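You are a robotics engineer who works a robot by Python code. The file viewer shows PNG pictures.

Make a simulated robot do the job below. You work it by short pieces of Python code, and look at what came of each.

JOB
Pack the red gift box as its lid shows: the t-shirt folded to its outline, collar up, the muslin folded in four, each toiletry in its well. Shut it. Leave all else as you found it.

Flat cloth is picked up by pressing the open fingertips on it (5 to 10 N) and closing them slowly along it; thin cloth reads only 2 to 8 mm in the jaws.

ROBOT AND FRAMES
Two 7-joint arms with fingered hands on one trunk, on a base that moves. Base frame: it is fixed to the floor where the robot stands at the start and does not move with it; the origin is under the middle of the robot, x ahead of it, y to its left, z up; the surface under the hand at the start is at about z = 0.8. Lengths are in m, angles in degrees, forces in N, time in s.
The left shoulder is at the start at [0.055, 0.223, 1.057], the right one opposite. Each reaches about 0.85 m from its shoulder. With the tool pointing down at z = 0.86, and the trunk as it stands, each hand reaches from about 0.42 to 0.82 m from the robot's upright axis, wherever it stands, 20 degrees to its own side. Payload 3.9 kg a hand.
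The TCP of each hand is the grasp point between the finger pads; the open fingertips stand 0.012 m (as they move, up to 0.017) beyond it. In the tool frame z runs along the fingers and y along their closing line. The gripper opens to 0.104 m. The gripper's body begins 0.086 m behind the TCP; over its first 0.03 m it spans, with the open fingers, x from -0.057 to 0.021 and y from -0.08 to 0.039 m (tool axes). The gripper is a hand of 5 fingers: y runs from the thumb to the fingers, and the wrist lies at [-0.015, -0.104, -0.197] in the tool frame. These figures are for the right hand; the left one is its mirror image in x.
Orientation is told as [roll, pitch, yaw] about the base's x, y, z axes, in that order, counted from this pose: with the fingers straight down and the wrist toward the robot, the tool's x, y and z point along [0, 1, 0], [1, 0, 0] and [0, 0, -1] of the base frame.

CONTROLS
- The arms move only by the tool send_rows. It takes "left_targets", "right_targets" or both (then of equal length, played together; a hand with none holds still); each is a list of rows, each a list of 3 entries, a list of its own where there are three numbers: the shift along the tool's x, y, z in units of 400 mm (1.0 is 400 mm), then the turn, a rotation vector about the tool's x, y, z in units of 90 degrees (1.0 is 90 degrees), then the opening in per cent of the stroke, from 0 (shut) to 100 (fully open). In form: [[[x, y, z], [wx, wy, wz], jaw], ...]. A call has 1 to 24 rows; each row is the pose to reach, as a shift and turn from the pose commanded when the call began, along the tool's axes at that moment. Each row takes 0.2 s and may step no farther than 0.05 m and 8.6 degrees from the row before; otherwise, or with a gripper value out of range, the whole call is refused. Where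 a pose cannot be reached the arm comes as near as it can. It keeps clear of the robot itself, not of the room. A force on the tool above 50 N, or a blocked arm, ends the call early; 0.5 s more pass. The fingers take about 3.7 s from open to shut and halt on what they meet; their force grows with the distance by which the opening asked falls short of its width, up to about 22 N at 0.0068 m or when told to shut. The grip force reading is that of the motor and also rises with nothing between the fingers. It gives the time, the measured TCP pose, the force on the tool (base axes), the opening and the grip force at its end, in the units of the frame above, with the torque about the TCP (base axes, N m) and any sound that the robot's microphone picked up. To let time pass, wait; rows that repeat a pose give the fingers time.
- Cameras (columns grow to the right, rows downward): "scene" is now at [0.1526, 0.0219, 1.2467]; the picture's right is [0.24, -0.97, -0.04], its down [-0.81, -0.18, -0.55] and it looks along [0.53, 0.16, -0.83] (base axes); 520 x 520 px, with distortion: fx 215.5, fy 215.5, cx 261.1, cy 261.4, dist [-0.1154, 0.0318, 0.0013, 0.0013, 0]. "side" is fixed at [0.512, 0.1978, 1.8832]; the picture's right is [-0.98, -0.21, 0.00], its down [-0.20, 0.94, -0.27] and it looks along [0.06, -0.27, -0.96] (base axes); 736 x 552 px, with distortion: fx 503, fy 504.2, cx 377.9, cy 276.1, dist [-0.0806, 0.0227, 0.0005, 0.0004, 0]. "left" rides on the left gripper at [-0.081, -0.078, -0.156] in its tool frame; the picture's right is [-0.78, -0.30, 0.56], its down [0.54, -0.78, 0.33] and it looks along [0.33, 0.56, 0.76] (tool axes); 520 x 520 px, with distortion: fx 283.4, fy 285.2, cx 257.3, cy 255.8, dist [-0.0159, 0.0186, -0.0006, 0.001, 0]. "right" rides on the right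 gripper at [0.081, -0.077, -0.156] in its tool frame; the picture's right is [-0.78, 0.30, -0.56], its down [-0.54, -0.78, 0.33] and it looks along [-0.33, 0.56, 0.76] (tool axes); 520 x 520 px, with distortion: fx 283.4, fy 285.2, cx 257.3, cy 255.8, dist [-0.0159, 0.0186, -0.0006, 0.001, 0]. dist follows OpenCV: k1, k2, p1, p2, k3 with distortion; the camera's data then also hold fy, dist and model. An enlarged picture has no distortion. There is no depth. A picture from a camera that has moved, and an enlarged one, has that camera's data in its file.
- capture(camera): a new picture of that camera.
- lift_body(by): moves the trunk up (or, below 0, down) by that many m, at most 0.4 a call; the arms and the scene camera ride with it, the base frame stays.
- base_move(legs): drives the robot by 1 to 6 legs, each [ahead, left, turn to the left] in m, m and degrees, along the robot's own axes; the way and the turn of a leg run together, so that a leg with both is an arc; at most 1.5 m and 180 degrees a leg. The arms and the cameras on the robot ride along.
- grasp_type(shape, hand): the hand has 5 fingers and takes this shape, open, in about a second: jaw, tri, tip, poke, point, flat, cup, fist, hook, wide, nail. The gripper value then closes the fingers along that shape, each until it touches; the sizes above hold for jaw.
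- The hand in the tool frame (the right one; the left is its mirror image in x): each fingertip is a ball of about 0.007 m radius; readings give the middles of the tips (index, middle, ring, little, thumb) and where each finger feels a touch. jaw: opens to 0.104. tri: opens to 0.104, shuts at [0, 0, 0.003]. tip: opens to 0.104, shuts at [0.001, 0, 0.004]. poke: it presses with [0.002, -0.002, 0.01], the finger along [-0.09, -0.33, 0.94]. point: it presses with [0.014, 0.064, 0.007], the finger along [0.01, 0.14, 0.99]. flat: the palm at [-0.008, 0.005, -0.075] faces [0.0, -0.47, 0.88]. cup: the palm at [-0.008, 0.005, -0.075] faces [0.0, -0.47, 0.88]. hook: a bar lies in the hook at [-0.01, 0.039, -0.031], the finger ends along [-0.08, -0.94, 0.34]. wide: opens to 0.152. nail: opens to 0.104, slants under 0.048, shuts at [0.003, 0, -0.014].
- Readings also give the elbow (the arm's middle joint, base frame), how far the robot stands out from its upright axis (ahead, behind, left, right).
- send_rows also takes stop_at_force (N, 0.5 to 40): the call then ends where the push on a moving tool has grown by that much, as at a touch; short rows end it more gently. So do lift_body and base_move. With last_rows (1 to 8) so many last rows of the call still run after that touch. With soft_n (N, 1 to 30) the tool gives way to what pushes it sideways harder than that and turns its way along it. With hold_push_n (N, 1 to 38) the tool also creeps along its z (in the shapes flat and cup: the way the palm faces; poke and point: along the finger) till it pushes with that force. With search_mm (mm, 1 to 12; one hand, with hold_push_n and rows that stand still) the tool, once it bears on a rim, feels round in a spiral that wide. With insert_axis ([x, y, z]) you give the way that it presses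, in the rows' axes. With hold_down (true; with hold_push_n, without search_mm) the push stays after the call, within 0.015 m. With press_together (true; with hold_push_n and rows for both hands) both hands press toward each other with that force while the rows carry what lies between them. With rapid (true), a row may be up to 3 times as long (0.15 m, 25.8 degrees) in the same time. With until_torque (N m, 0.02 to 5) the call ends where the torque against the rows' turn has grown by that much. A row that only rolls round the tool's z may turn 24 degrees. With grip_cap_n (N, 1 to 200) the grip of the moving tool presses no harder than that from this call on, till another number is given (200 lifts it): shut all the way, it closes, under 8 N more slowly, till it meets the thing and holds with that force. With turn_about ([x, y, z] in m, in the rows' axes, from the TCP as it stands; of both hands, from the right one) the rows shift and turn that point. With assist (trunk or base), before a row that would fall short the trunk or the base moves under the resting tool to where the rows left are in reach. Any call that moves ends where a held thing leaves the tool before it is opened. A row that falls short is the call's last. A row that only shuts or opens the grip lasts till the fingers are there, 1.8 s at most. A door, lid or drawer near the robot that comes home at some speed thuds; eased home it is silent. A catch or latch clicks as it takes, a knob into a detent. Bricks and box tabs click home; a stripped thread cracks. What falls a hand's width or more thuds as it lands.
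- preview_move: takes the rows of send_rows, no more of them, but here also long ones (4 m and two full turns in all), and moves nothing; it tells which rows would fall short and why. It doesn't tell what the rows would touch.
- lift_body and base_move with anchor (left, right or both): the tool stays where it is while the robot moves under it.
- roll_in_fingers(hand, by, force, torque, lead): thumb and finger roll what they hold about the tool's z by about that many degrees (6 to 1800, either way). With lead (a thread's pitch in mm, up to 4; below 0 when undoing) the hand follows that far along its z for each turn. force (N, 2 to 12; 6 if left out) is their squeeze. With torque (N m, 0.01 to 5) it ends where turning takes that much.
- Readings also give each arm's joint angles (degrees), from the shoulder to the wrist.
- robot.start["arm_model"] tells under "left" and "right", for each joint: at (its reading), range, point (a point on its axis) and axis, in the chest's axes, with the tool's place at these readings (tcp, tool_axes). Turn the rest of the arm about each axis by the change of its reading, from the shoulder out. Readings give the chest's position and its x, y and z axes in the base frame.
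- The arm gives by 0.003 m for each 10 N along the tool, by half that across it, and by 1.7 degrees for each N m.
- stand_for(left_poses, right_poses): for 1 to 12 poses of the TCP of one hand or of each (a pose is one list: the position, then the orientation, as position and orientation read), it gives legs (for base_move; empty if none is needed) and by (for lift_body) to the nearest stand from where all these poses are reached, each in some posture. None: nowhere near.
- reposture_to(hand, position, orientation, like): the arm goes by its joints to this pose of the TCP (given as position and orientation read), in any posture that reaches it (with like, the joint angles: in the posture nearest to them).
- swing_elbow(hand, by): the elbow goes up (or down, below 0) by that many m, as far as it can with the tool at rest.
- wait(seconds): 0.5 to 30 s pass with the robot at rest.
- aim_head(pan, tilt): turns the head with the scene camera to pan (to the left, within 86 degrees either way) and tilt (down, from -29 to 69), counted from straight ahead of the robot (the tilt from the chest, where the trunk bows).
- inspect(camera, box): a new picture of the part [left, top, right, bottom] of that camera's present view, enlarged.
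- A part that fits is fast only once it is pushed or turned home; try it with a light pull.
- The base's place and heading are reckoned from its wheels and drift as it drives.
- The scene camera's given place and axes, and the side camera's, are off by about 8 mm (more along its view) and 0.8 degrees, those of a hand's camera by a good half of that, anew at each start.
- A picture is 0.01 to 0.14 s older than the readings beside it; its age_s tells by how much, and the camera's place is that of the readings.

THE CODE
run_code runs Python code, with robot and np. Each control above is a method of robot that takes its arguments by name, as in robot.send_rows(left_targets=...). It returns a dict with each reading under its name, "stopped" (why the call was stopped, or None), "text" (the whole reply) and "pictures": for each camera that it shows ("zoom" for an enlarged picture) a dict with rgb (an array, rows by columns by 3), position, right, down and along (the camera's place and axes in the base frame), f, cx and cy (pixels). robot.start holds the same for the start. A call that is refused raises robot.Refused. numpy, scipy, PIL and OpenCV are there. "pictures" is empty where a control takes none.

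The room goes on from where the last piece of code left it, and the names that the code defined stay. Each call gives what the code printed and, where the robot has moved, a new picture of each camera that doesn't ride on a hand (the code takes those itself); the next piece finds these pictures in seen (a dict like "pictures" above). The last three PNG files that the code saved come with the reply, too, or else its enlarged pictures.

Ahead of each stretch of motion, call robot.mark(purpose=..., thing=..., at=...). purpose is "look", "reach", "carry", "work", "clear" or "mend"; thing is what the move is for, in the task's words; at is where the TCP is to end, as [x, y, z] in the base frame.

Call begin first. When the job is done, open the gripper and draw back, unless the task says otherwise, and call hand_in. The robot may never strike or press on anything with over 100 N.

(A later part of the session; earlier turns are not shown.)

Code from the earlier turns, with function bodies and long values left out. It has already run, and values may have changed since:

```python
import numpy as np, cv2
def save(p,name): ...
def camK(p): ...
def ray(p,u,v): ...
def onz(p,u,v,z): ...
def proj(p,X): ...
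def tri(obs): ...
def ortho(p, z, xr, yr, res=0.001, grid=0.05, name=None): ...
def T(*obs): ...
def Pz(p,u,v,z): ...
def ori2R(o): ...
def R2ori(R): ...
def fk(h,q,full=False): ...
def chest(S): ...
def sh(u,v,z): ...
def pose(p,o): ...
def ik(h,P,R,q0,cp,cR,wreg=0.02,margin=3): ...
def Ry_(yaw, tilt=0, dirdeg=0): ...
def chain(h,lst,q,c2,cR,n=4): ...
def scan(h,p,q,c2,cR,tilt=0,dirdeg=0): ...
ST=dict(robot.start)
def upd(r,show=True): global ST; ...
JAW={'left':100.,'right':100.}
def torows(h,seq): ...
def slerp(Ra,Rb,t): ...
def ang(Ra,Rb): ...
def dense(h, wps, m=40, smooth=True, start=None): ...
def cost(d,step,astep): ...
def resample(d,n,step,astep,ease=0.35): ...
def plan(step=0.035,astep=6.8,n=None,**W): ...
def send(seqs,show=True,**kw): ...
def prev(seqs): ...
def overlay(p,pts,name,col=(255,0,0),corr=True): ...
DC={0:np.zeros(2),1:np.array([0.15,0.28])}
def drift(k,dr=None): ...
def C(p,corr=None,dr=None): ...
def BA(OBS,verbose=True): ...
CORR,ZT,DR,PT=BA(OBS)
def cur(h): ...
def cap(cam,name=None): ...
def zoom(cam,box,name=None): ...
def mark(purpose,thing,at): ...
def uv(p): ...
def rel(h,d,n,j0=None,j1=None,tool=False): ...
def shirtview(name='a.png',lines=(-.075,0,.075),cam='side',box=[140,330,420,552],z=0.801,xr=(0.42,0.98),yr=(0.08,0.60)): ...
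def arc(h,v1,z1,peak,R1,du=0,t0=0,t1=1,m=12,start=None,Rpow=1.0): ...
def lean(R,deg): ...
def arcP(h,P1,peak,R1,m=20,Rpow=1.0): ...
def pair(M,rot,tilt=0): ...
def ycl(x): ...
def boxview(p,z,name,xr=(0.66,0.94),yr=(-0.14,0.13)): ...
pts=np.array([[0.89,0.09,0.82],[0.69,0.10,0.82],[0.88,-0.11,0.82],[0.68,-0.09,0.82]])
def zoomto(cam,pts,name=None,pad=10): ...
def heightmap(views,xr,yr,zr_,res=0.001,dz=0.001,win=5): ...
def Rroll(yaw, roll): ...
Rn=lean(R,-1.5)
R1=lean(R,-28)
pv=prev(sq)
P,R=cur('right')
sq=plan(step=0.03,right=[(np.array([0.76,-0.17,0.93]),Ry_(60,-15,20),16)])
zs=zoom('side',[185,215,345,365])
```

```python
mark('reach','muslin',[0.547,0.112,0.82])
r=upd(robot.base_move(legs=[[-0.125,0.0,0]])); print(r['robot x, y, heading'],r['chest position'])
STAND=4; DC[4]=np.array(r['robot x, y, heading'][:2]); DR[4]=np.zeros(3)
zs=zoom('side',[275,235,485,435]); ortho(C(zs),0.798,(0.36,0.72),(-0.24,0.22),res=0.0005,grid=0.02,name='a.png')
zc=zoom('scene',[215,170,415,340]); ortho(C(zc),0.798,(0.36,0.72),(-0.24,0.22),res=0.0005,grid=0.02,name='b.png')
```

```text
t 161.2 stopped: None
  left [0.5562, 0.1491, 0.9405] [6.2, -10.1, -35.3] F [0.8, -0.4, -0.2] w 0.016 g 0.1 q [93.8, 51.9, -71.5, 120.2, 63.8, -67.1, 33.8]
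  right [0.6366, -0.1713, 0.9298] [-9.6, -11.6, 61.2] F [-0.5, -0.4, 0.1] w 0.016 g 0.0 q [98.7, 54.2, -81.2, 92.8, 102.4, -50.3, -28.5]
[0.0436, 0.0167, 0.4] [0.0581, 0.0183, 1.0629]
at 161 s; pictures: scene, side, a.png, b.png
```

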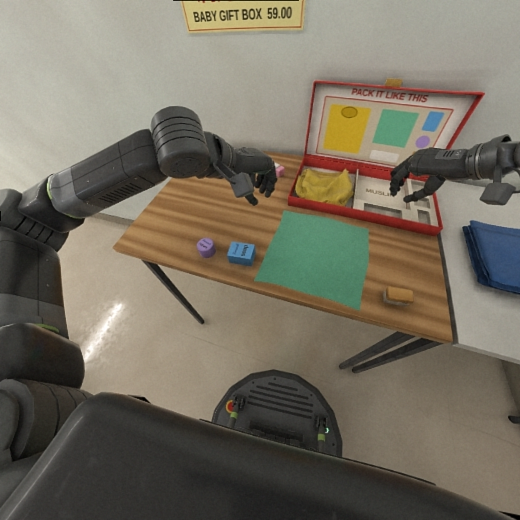

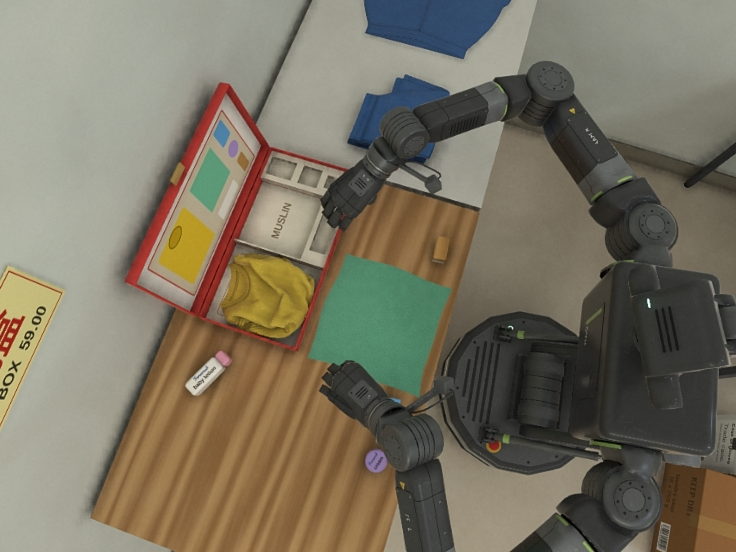

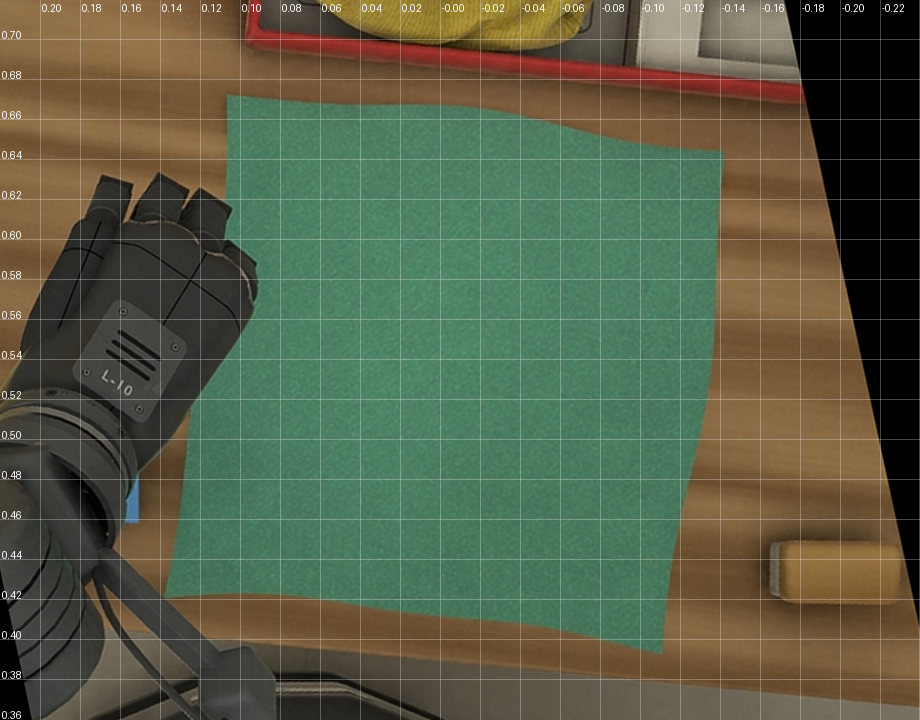

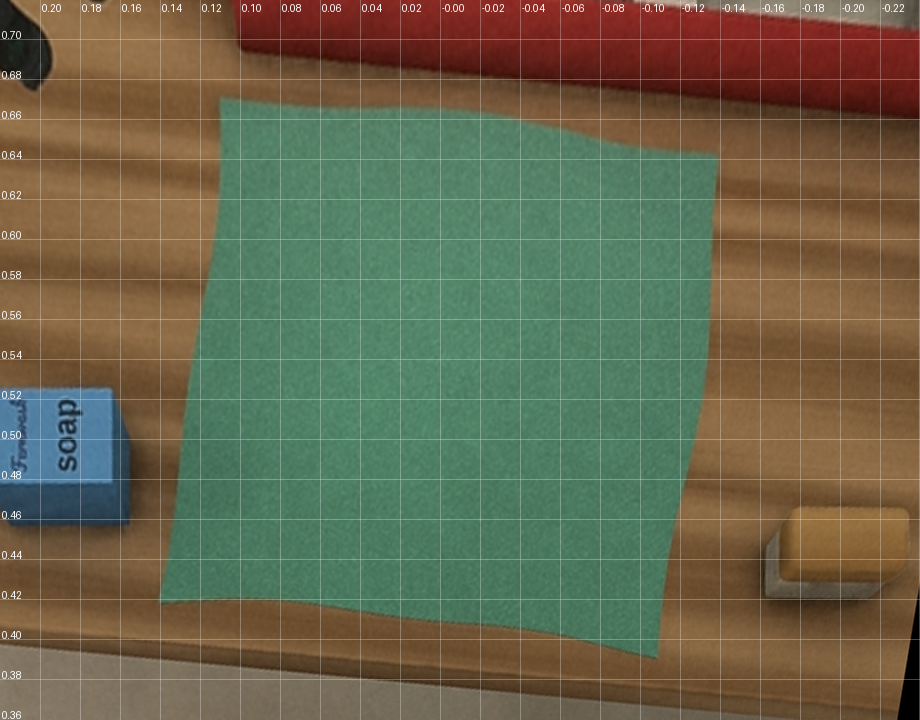

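```python
DR[4]=np.array([0.002,-0.003,0])
pl=np.array([0.5455,0.107,0.818]); pr=np.array([0.5195,-0.118,0.818]); Rm=lean(Ry_(-6.5),-2)
sq=plan(step=0.03,left=[(pl+[0,0,.04],Rm,17),(pl,Rm,17)],right=[(pr+[0,0,.04],Rm,17),(pr,Rm,17)])
pv=prev(sq)
if 'every row' in pv['text']:
    r=send(sq)
    sq={h:rel(h,[0,0,-0.008],3) for h in ['left','right']}
    for h in sq: sq[h]+=[sq[h][-1]]*4
    r=send(sq,hold_push_n=6); print(r['left_wrist_torque'],r['right_wrist_torque'])
    zoom('left',[160,200,380,420],'a.png'); zoom('right',[150,200,370,420],'b.png')
```

```text
every row is in reach
left fingertips at the last pose, as now bent (base frame): [[0.559, 0.102, 0.815], [0.561, 0.119, 0.815], [0.564, 0.135, 0.819], [0.567, 0.15, 0.831], [0.527, 0.112, 0.815]]
right fingertips at the last pose, as now bent (base frame): [[0.533, -0.11, 0.814], [0.532, -0.127, 0.814], [0.53, -0.144, 0.818], [0.53, -0.159, 0.83], [0.501, -0.113, 0.814]]
t 164.0 stopped: None
  left [0.5432, 0.1099, 0.8187] [0.1, -1.9, -6.5] F [0.1, -0.1, 0.3] w 0.016 g 0.1 q [83.7, 38.1, -80.5, 118.8, 42.0, -83.6, 72.6]
  right [0.5172, -0.1155, 0.818] [-0.2, -2.0, -6.5] F [-0.3, -0.2, 0.0] w 0.0164 g 0.2 q [93.8, 43.4, -93.2, 126.1, 43.6, -87.4, 91.7]
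t 165.6 stopped: None
  left [0.5435, 0.1098, 0.8126] [0.1, -1.8, -6.5] F [-0.9, 0.6, 6.3] w 0.0187 g 0.0 q [82.8, 38.0, -80.6, 118.2, 41.3, -83.0, 72.4]
  right [0.5171, -0.1147, 0.8121] [-0.1, -1.9, -6.4] F [0.2, -0.7, 5.9] w 0.0175 g 0.1 q [92.8, 43.3, -93.3, 125.6, 42.8, -87.0, 91.6]
[0.0, 0.12, -0.02] [0.04, 0.09, 0.0]
at 166 s; pictures: scene, side, a.png, b.png
```

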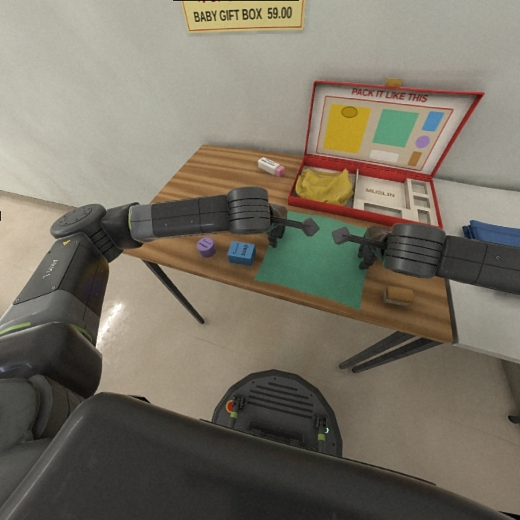

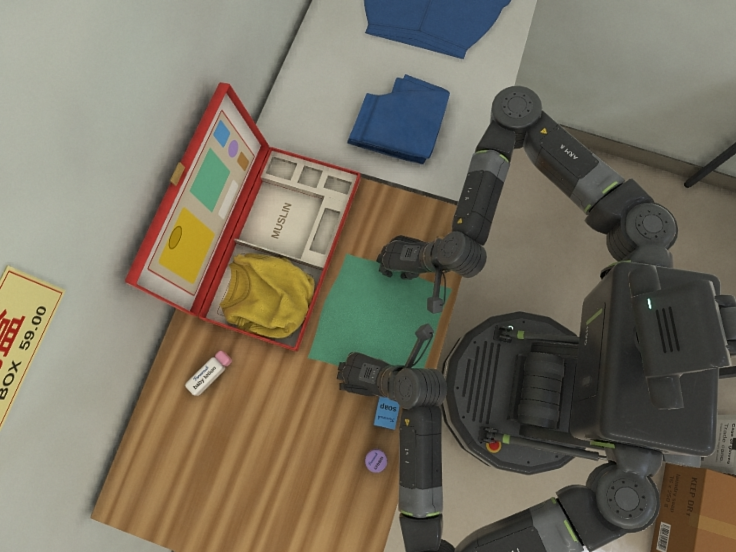

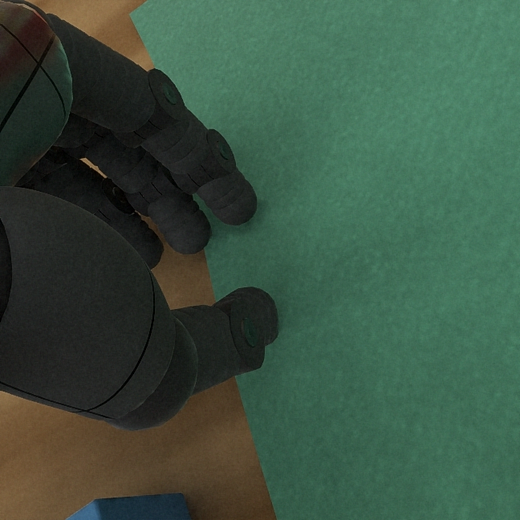

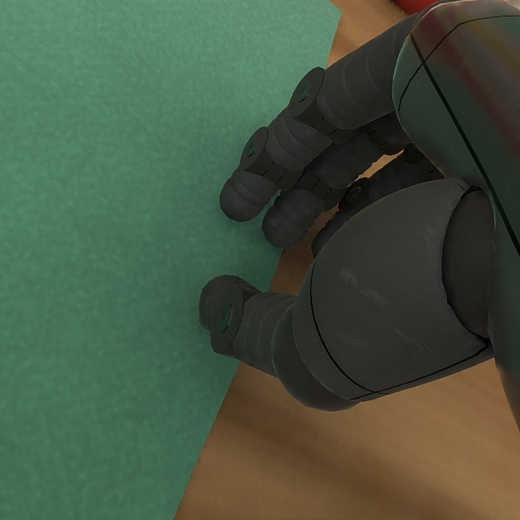

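```python
mark('work','muslin',cur('left')[0])
sq={}
for h,dg in [('left',4.0),('right',3.5)]:
    P,R=cur(h); sq[h]=[(P,lean(R,dg),17)]*5
r=send(sq,hold_push_n=7); print(r['left_wrist_torque'],r['right_wrist_torque'])
```

```text
t 167.2 stopped: None
  left [0.544, 0.1095, 0.8124] [-0.2, 1.5, -6.5] F [1.6, 0.0, 7.0] w 0.0195 g 0.0 q [83.3, 37.2, -79.8, 115.7, 45.5, -83.4, 70.5]
  right [0.5183, -0.1145, 0.8117] [0.2, 1.1, -6.4] F [0.1, -0.4, 7.9] w 0.0175 g 0.0 q [93.0, 43.2, -92.1, 123.5, 46.8, -85.9, 89.4]
[-0.01, -0.1, 0.0] [0.04, -0.14, 0.0]
at 167 s; pictures: scene, side
```

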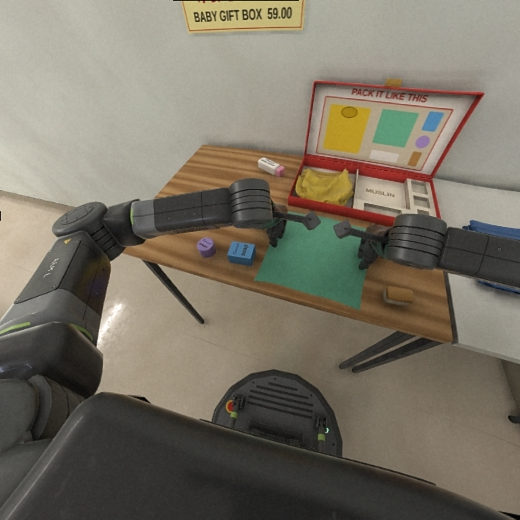

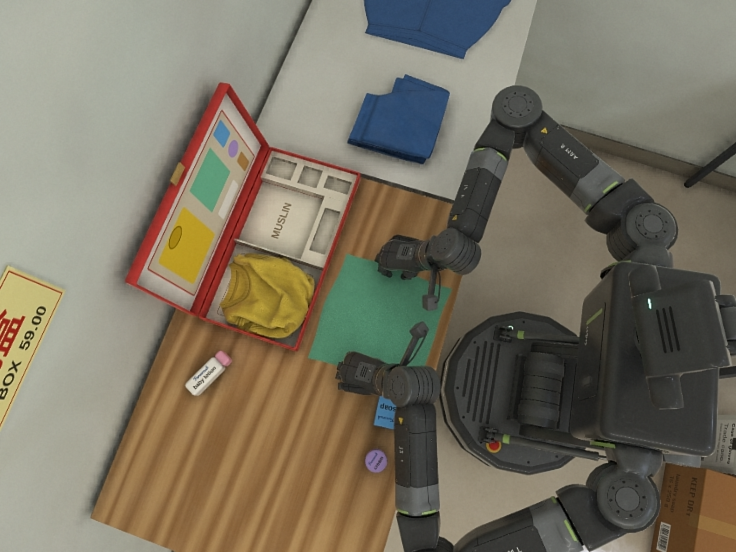

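```python
sq={}
for h,dg in [('left',-1.6),('right',-1.7)]:
    P,R=cur(h); Rn=lean(R,dg)
    sq[h]=[(P,Rn,17)]*2+[(P,Rn,17*(1-k/7)) for k in range(1,8)]; sq[h]+=[sq[h][-1]]*3
r=send(sq,hold_push_n=8); print(r['left_wrist_torque'],r['right_wrist_torque'])
zoom('left',[160,200,380,420],'a.png'); zoom('right',[150,200,370,420],'b.png')
```

```text
t 171.2 stopped: None
  left [0.543, 0.1079, 0.8109] [-0.1, 0.2, -6.6] F [-0.8, -2.2, 7.2] w 0.0043 g 22.2 q [82.7, 37.4, -80.0, 116.7, 43.6, -83.2, 71.2]
  right [0.5182, -0.115, 0.8105] [0.4, -0.5, -6.5] F [0.2, -0.5, 9.1] w 0.0027 g 22.0 q [92.5, 43.4, -92.5, 124.5, 44.4, -86.0, 90.5]
[-0.01, -0.05, 0.01] [0.09, -0.12, 0.0]
at 171 s; pictures: scene, side, a.png, b.png
```

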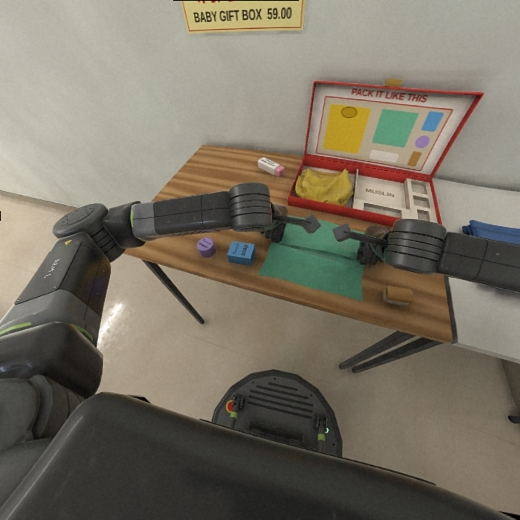

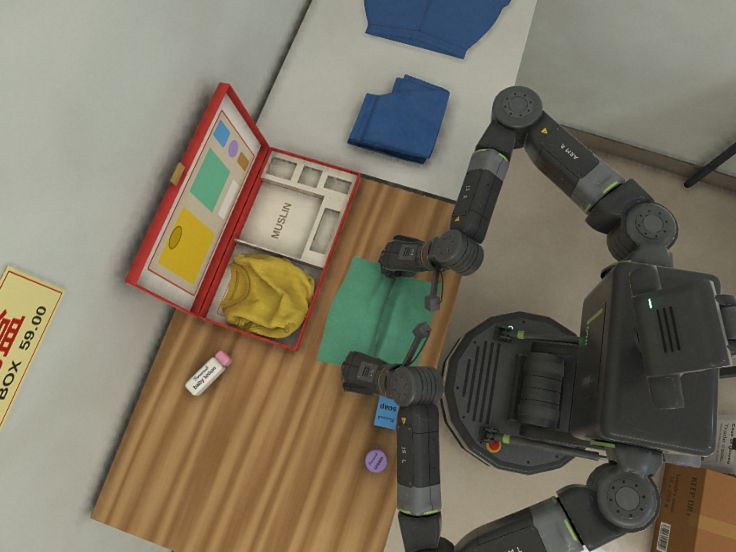

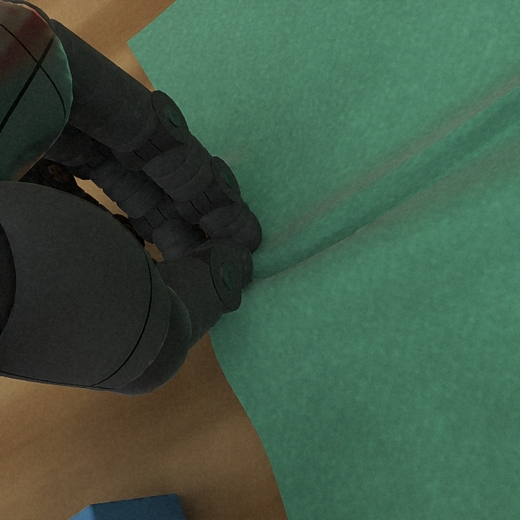

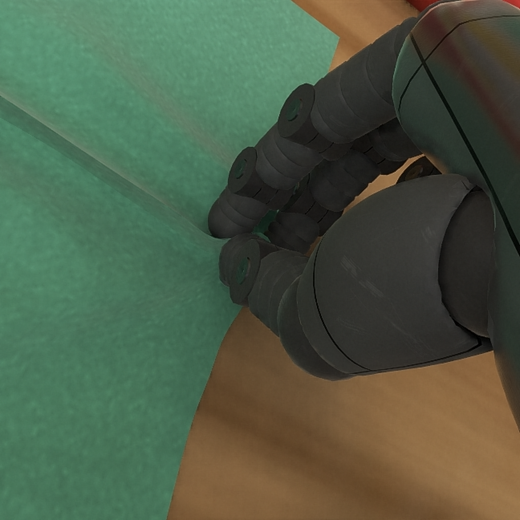

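```python
PL,RL=cur('left'); PR,RR=cur('right'); f3=np.array([np.cos(np.radians(-6.5)),np.sin(np.radians(-6.5)),0])
mark('work','muslin',PL+f3*0.07+[0,0,.012])
r=send({h:rel(h,[0,0,0.04],4) for h in ['left','right']})
a=cap('left','a.png'); b=cap('right','b.png')
```

```text
t 172.4 stopped: stopped in row 4 (left hand): the held thing left the tool; the commanded pose is now the measured one
  left [0.543, 0.1097, 0.8469] [0.1, 0.5, -6.5] F [0.1, -0.1, -0.1] w 0.0 g 6.0 q [86.2, 37.2, -76.9, 117.5, 48.6, -87.0, 69.9]
  right [0.5172, -0.1141, 0.8464] [0.1, 0.0, -6.4] F [-0.5, -0.4, 0.1] w 0.0023 g 21.8 q [95.9, 43.4, -88.8, 125.3, 50.4, -89.4, 88.5]
at 172 s; pictures: scene, side, a.png, b.png
```

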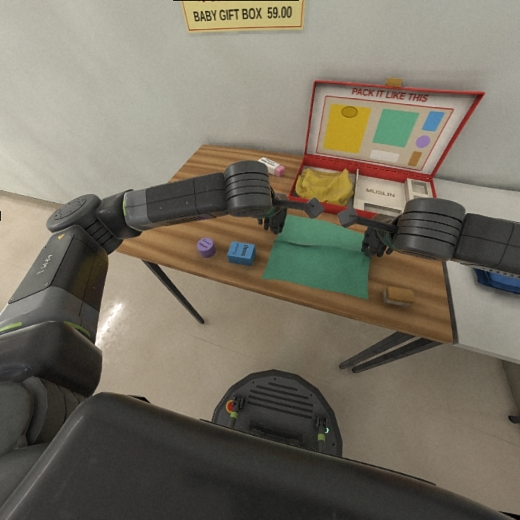

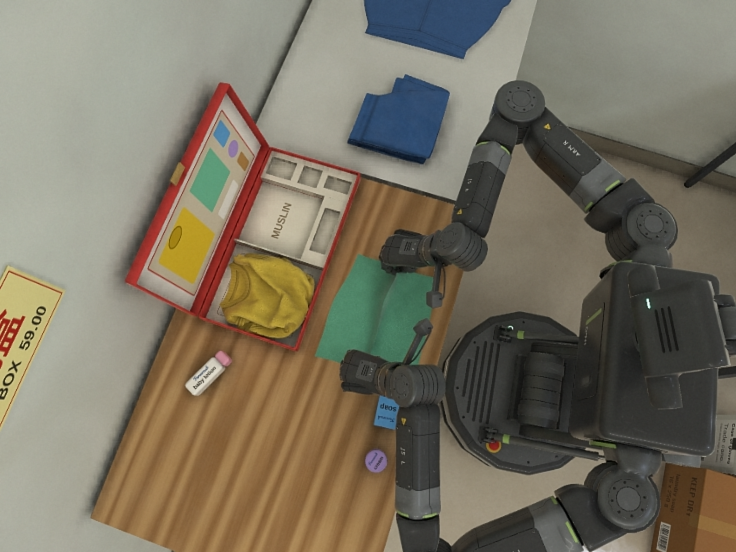

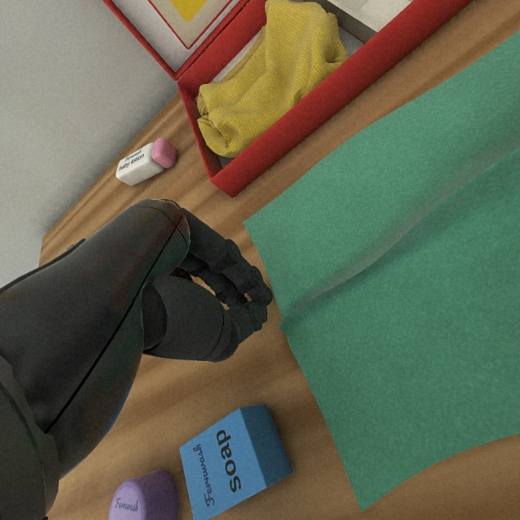

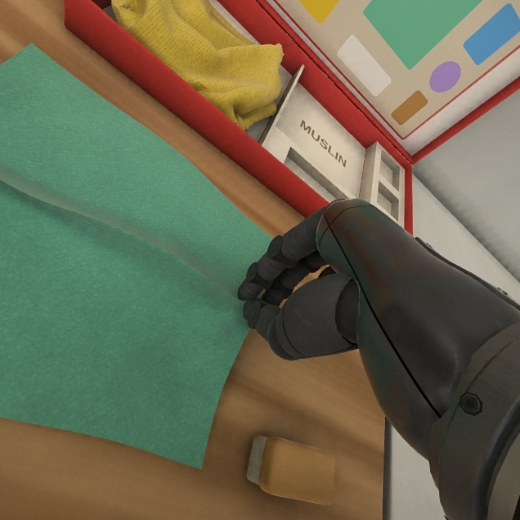

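```python
print(ST['right_fingertips'])
zoom('right',[190,250,310,370],'a.png'); zoom('scene',[340,215,400,275],'b.png')
zs=zoom('side',[275,235,485,435]); ortho(C(a),0.799,(0.40,0.70),(-0.05,0.2),res=0.0005,grid=0.02,name='c.png')
```

```text
[[0.0074, 0.0077, 0.0036], [-0.0101, 0.0061, 0.0035], [-0.028, 0.0029, 0.0014], [-0.043, 0.0052, -0.012], [-0.0002, -0.0028, 0.0001]]
at 172 s; pictures: a.png, b.png, c.png
```

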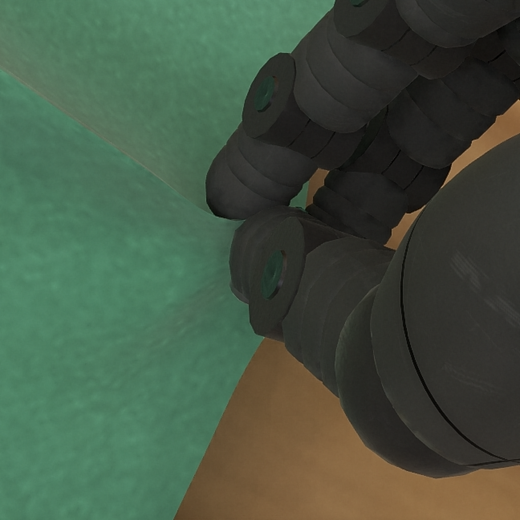

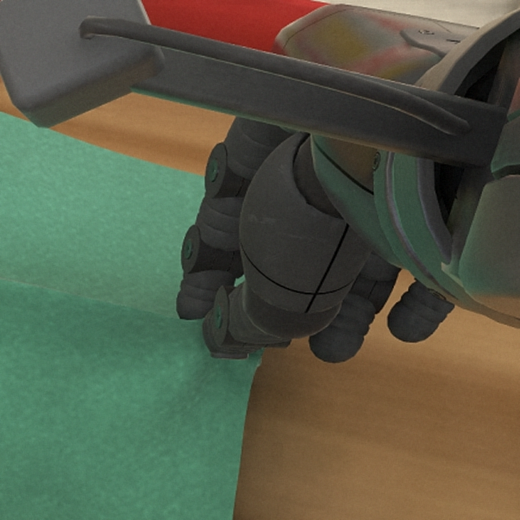

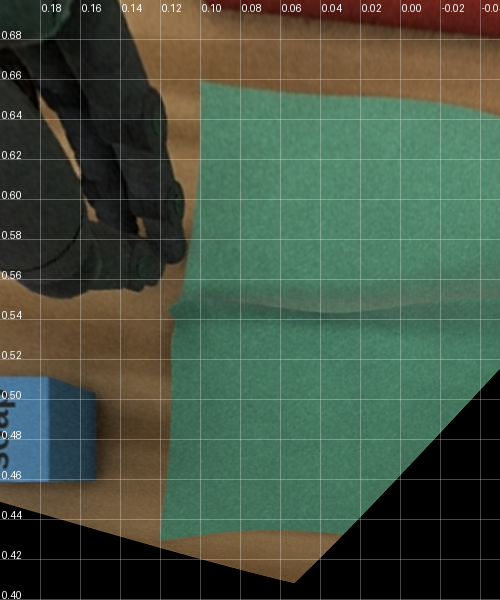

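```python
mark('mend','muslin',[0.544,0.096,0.812])
PR,RR=cur('right'); Rm=lean(Ry_(-6.5),-0.3); JAW['left']=0
pl=np.array([0.5435,0.096,0.816]); pr=np.array([PR[0],PR[1]+0.004,0.816])
sq={'left':plan(n=8,left=[(pl+[0,0,.012],Rm,28),(pl,Rm,28)])['left'],
    'right':[(PR+[0,0,(0.820-PR[2])*k/4],Rm,0) for k in range(1,5)]+[(pr+[0,-.003,.004],Rm,14),(pr+[0,-.001,.004],Rm,28),(pr+[0,0,.002],Rm,28),(pr,Rm,28)]}
r=send(sq)
sq={h:rel(h,[0,0,-0.004],2) for h in ['left','right']}
for h in sq: sq[h]+=[sq[h][-1]]*4
r=send(sq,hold_push_n=7); print(r['left_wrist_torque'],r['right_wrist_torque'])
zoom('left',[160,200,380,420],'a.png'); zoom('right',[150,200,370,420],'b.png')
zs=zoom('side',[275,235,485,435]); ortho(C(zs),0.798,(0.36,0.72),(-0.24,0.22),res=0.0006,grid=0.02,name='c.png')
```

```text
t 174.5 stopped: None
  left [0.5416, 0.0987, 0.8161] [-0.1, -0.4, -6.5] F [0.0, -0.1, -0.2] w 0.0289 g 0.0 q [82.6, 35.7, -79.1, 117.2, 42.8, -85.2, 72.2]
  right [0.5172, -0.1099, 0.8162] [0.2, -0.3, -6.4] F [-0.5, -0.3, 0.1] w 0.0296 g 0.0 q [92.1, 42.6, -90.9, 124.8, 45.1, -87.9, 90.2]
t 176.2 stopped: None
  left [0.5414, 0.0984, 0.8122] [-0.2, -0.5, -6.5] F [-0.2, -0.2, 6.1] w 0.03 g 0.1 q [82.0, 35.7, -79.2, 116.9, 42.2, -84.7, 72.1]
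  right [0.5174, -0.1098, 0.8118] [0.2, -0.1, -6.4] F [-1.6, -0.3, 6.5] w 0.0285 g 0.1 q [91.4, 42.5, -90.9, 124.2, 44.7, -87.4, 89.9]
[0.01, 0.14, 0.0] [0.06, 0.17, 0.02]
at 176 s; pictures: scene, side, a.png, b.png, c.png
```

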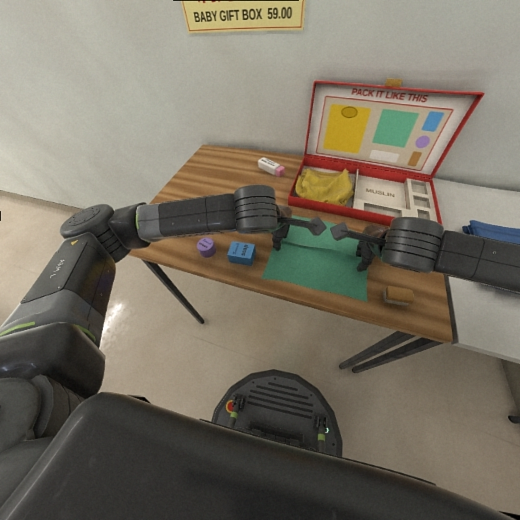

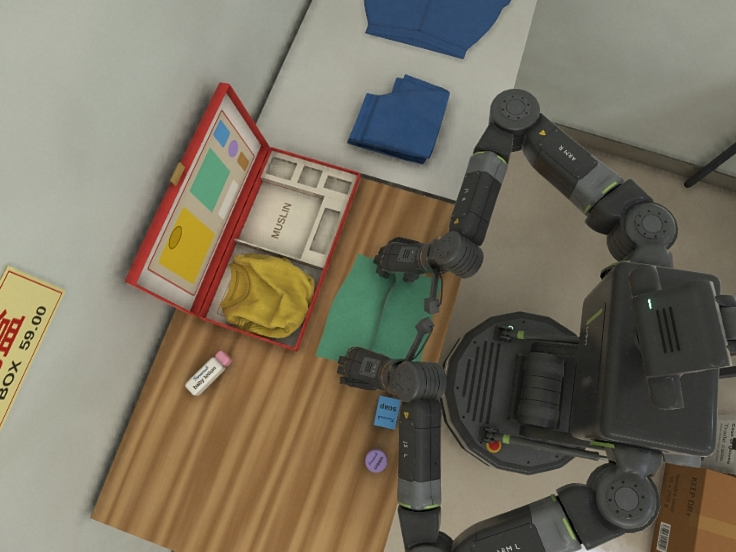

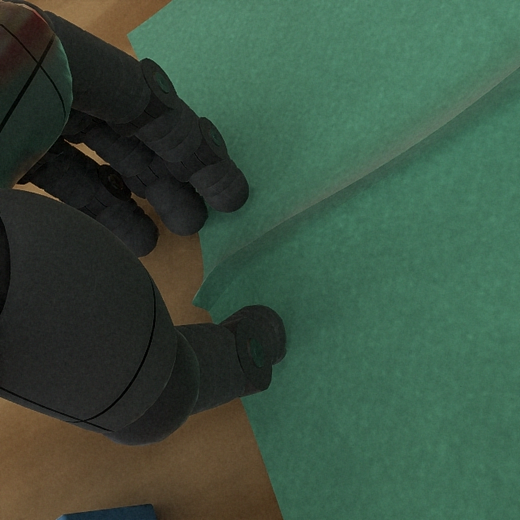

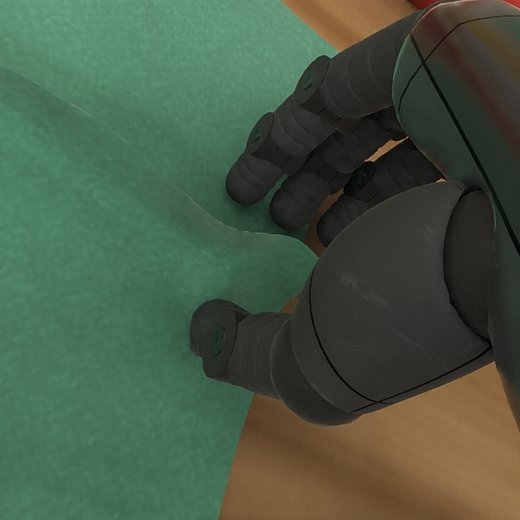

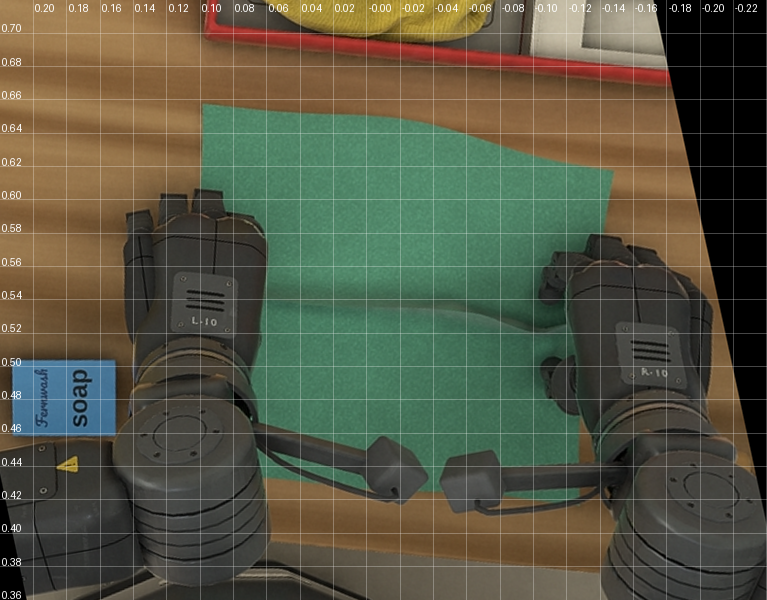

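```python
mark('work','muslin',cur('left')[0])
sq={}
for h,dg in [('left',1.2),('right',1.0)]:
    P,R=cur(h); Rn=lean(R,dg)
    sq[h]=[(P,Rn,28)]*2+[(P,Rn,28*(1-k/9)) for k in range(1,10)]; sq[h]+=[sq[h][-1]]*3
r=send(sq,hold_push_n=8); print(r['left_wrist_torque'],r['right_wrist_torque'])
zoom('left',[180,230,340,390],'a.png'); zoom('right',[180,230,340,390],'b.png')
```

```text
t 180.0 stopped: stopped in row 13 (left hand): the held thing left the tool; the commanded pose is now the measured one
  left [0.5446, 0.0979, 0.8123] [-0.2, 0.0, -6.6] F [0.5, 0.3, 3.9] w 0.0 g 0.0 q [82.0, 35.4, -78.9, 116.1, 42.9, -84.7, 71.4]
  right [0.5196, -0.1108, 0.8111] [0.3, 0.0, -6.4] F [0.0, -0.6, 2.0] w 0.0051 g 22.7 q [91.2, 42.6, -90.6, 123.9, 44.8, -87.2, 89.6]
[-0.02, -0.07, 0.01] [0.03, -0.05, 0.0]
at 180 s; pictures: scene, side, a.png, b.png
```

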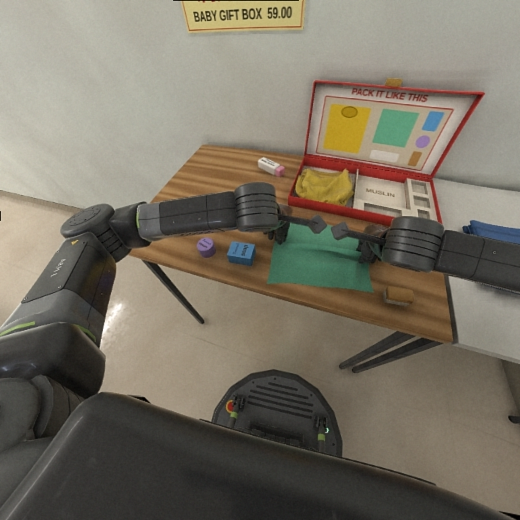

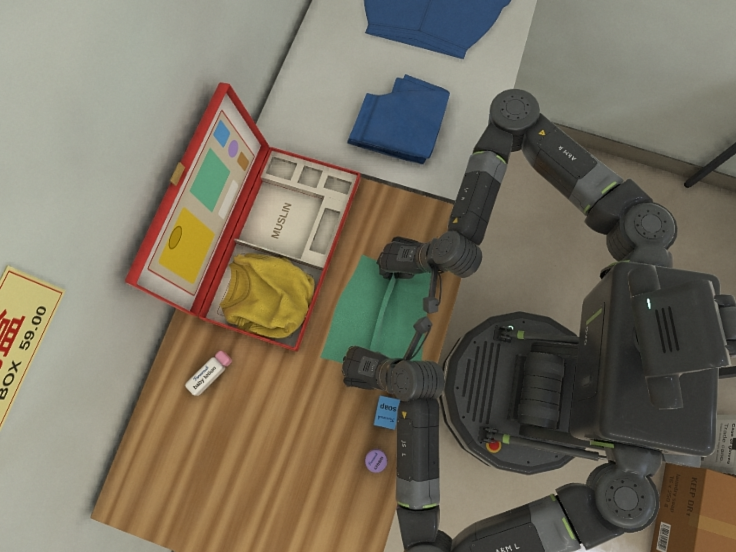

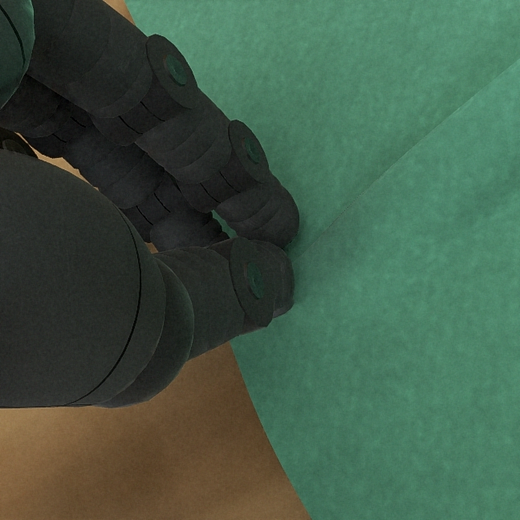

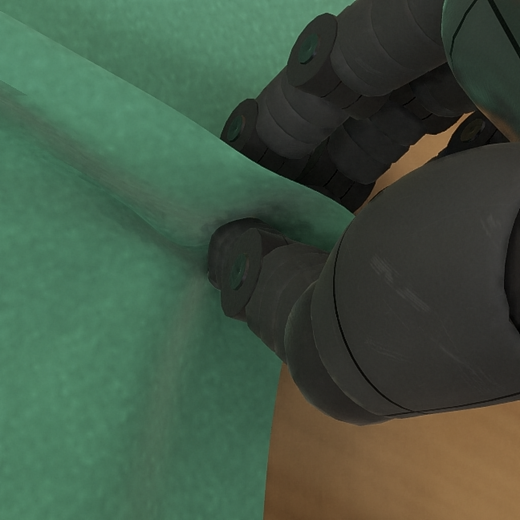

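```python
print(r['text'])
zoom('scene',[255,205,315,265],'a.png'); zr=cap('right','b.png')
zs=zoom('side',[275,235,485,435]); ortho(C(zs),0.798,(0.36,0.72),(-0.24,0.22),res=0.0006,grid=0.02,name='c.png')
```

```text
time: 180.0
left_position: [0.5446, 0.0979, 0.8123]
left_orientation: [-0.2, 0.0, -6.6]
left_contact_force: [0.5, 0.3, 3.9]
left_mean force: [1.04, 0.12, 7.07]
left_wrist_torque: [-0.02, -0.07, 0.01]
left_gripper_width: 0.0
left_grasp_force: 0.0
left_shape: jaw
left_fingertips: [[-0.0054, 0.0072, 0.0047], [0.011, 0.0056, 0.0042], [0.0266, 0.0019, 0.0001], [0.0429, 0.0032, -0.0122], [0.0009, -0.0042, 0.0028]]
left_joint angles: [82.0, 35.4, -78.9, 116.1, 42.9, -84.7, 71.4]
left_elbow: [0.361, 0.416, 0.978]
right_position: [0.5196, -0.1108, 0.8111]
right_orientation: [0.3, 0.0, -6.4]
right_contact_force: [0.0, -0.6, 2.0]
right_mean force: [0.27, -0.64, 7.38]
right_wrist_torque: [0.03, -0.05, 0.0]
right_gripper_width: 0.0051
right_grasp_force: 22.7
right_shape: jaw
right_fingertips: [[0.0069, 0.0096, 0.0047], [-0.0099, 0.0089, 0.0023], [-0.0281, 0.006, -0.0002], [-0.042, 0.0072, -0.0114], [0.0, -0.0029, -0.0001]]
right_joint angles: [91.2, 42.6, -90.6, 123.9, 44.8, -87.2, 89.6]
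right_elbow: [0.349, -0.411, 1.021]
left joints allow a turn about the tool's z of: [220.0, -110.0]
right joints allow a turn about the tool's z of: [90.0, -240.0]
trunk travel left (down, up): [-0.18, 0.211]
robot x, y, heading: [0.0435, 0.0167, 0.4]
stands out: [0.55, 0.42, 0.46, 0.49]
chest position: [0.0577, 0.0182, 1.0623]
chest axes: [[0.987, 0.0028, -0.1605], [-0.0028, 1.0, 0.0003], [0.1605, 0.0001, 0.987]]
head pan, tilt: [13.9, 47.3]
stopped in row 13 (left hand): the held thing left the tool; the commanded pose is now the measured one
at 180 s; pictures: a.png, b.png, c.png
```

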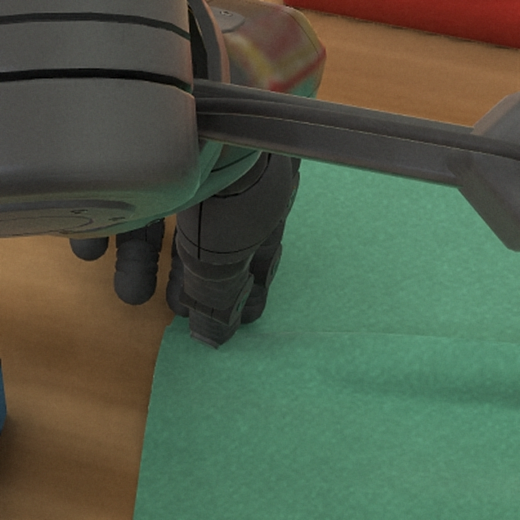

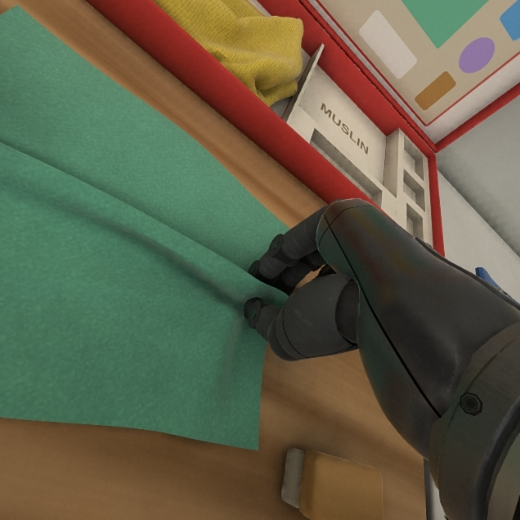

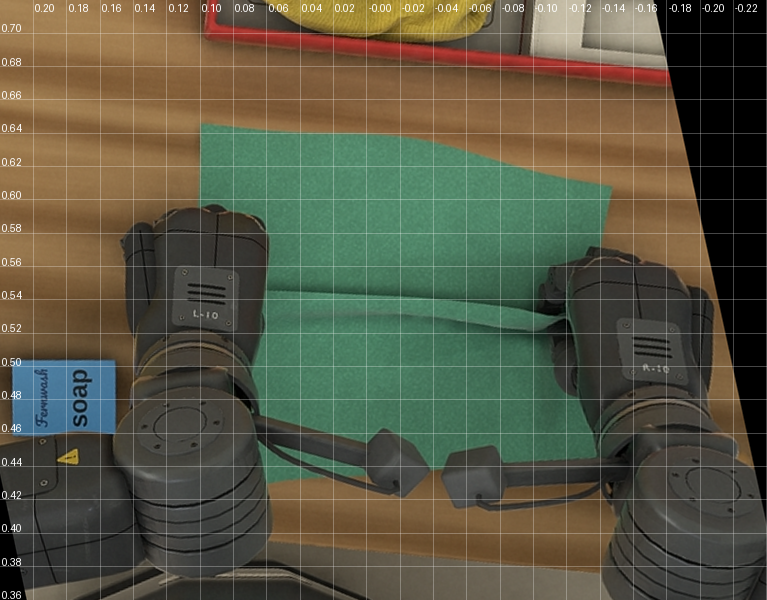

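```python
mark('mend','muslin',cur('left')[0])
P,R=cur('left'); Rn=lean(R,-0.4); JAW['left']=0
sq={'left':[(P,Rn,0)]*2+[(P+f3*0.002*k/8,Rn,32*k/8) for k in range(1,9)]}; sq['left']+=[sq['left'][-1]]*2
r=send(sq,hold_push_n=7); print(r['left_wrist_torque'],r['left_fingertips'])
zoom('left',[140,180,380,420],'a.png'); zoom('scene',[245,195,335,290],'b.png')
```

```text
t 183.8 stopped: None
  left [0.5457, 0.0978, 0.8099] [-0.2, -0.3, -6.7] F [0.2, 0.0, 3.0] w 0.0242 g 6.1 q [81.6, 35.4, -79.0, 116.0, 42.1, -84.3, 71.4]
  right [0.519, -0.1102, 0.8111] [0.2, 0.1, -6.4] F [-0.4, -0.6, 2.4] w 0.0035 g 21.9 q [91.2, 42.5, -90.6, 124.0, 44.8, -87.3, 89.7]
[0.05, -0.04, 0.02] [[-0.0059, 0.0119, 0.0027], [0.011, 0.0184, 0.0017], [0.0281, 0.0193, 0.0001], [0.0424, 0.0213, -0.012], [-0.0026, -0.0005, -0.0022]]
at 184 s; pictures: scene, side, a.png, b.png
```

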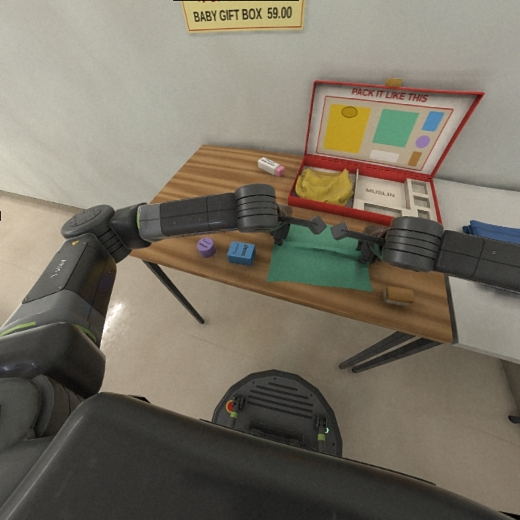

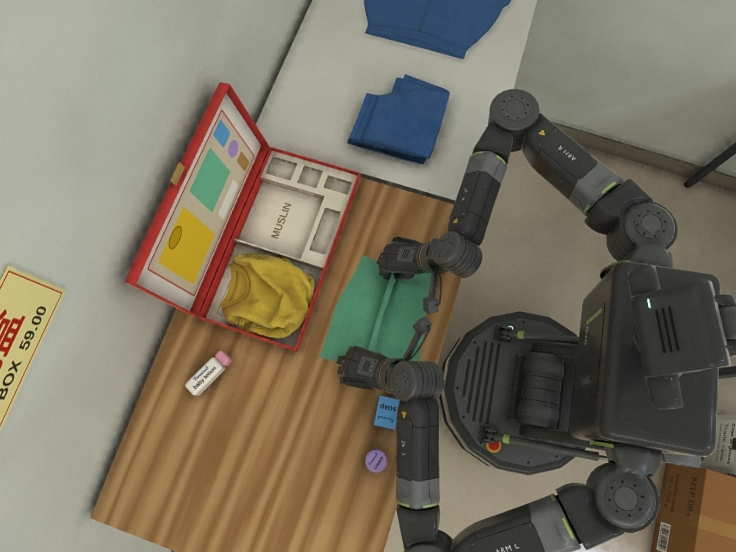

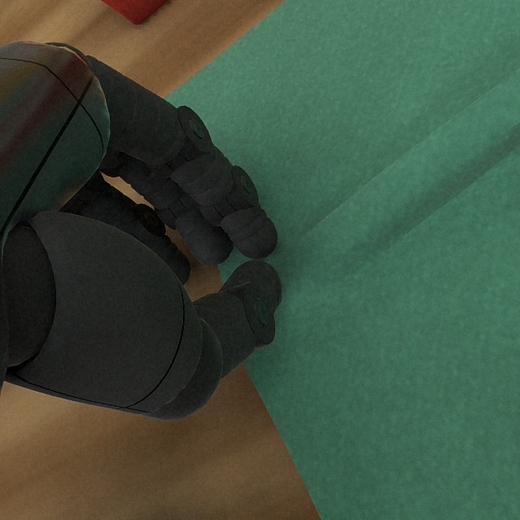

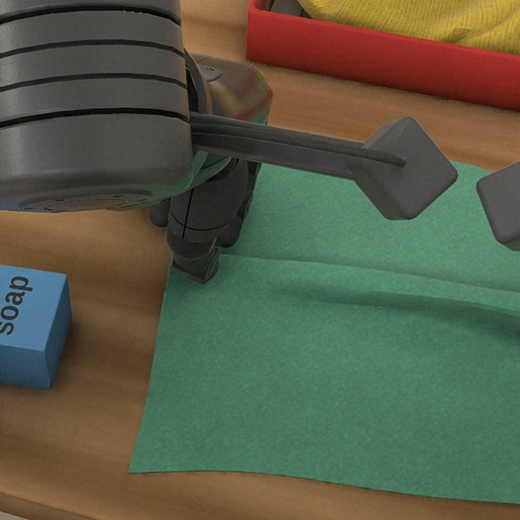

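```python
P,R=cur('left'); Rt=lean(Ry_(-6.5),-2)
P1=np.array([0.549,0.0945,0.8175])
r=send({'left':[(P+[0,0,.005],R,32),(P1+[0,0,.002],Rt,32),(P1,Rt,32),(P1-[0,0,.003],Rt,32)]})
P,R=cur('left')
sq={'left':[(P-[0,0,.002],R,32)]*4+[(P-[0,0,.002]-f3*0.019*k/6,R,32) for k in range(1,7)]}
r=send(sq,hold_push_n=4); print(r['left_wrist_torque'],r['left_fingertips'])
a=zoom('left',[140,150,420,480],'a.png'); zc=zoom('scene',[245,195,335,290],'b.png')
zs=zoom('side',[275,235,485,435]); ortho(C(zs),0.798,(0.36,0.72),(-0.24,0.22),res=0.0006,grid=0.02,name='c.png')
```

```text
t 185.8 stopped: None
  left [0.5465, 0.0977, 0.8136] [-0.2, -1.7, -6.2] F [0.2, -0.2, 0.0] w 0.0328 g 0.1 q [81.5, 35.5, -78.9, 116.9, 40.6, -84.8, 72.4]
  right [0.519, -0.1102, 0.811] [0.2, 0.1, -6.4] F [-0.6, -0.6, 2.9] w 0.0035 g 22.0 q [91.2, 42.5, -90.7, 124.0, 44.8, -87.3, 89.7]
t 188.2 stopped: None
  left [0.529, 0.0997, 0.8131] [-0.2, -1.8, -6.2] F [1.8, -0.7, 5.8] w 0.0328 g 0.1 q [80.6, 36.6, -78.8, 120.6, 39.7, -86.6, 74.2]
  right [0.5189, -0.1103, 0.811] [0.3, 0.1, -6.4] F [-0.4, -0.4, 3.0] w 0.0035 g 22.0 q [91.2, 42.5, -90.7, 123.9, 44.8, -87.3, 89.7]
[0.03, 0.18, 0.01] [[-0.0055, 0.0239, 0.0036], [0.0109, 0.0228, 0.0039], [0.0275, 0.024, 0.0004], [0.0424, 0.0256, -0.0116], [0.0001, -0.0233, 0.0026]]
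at 188 s; pictures: scene, side, a.png, b.png, c.png
```

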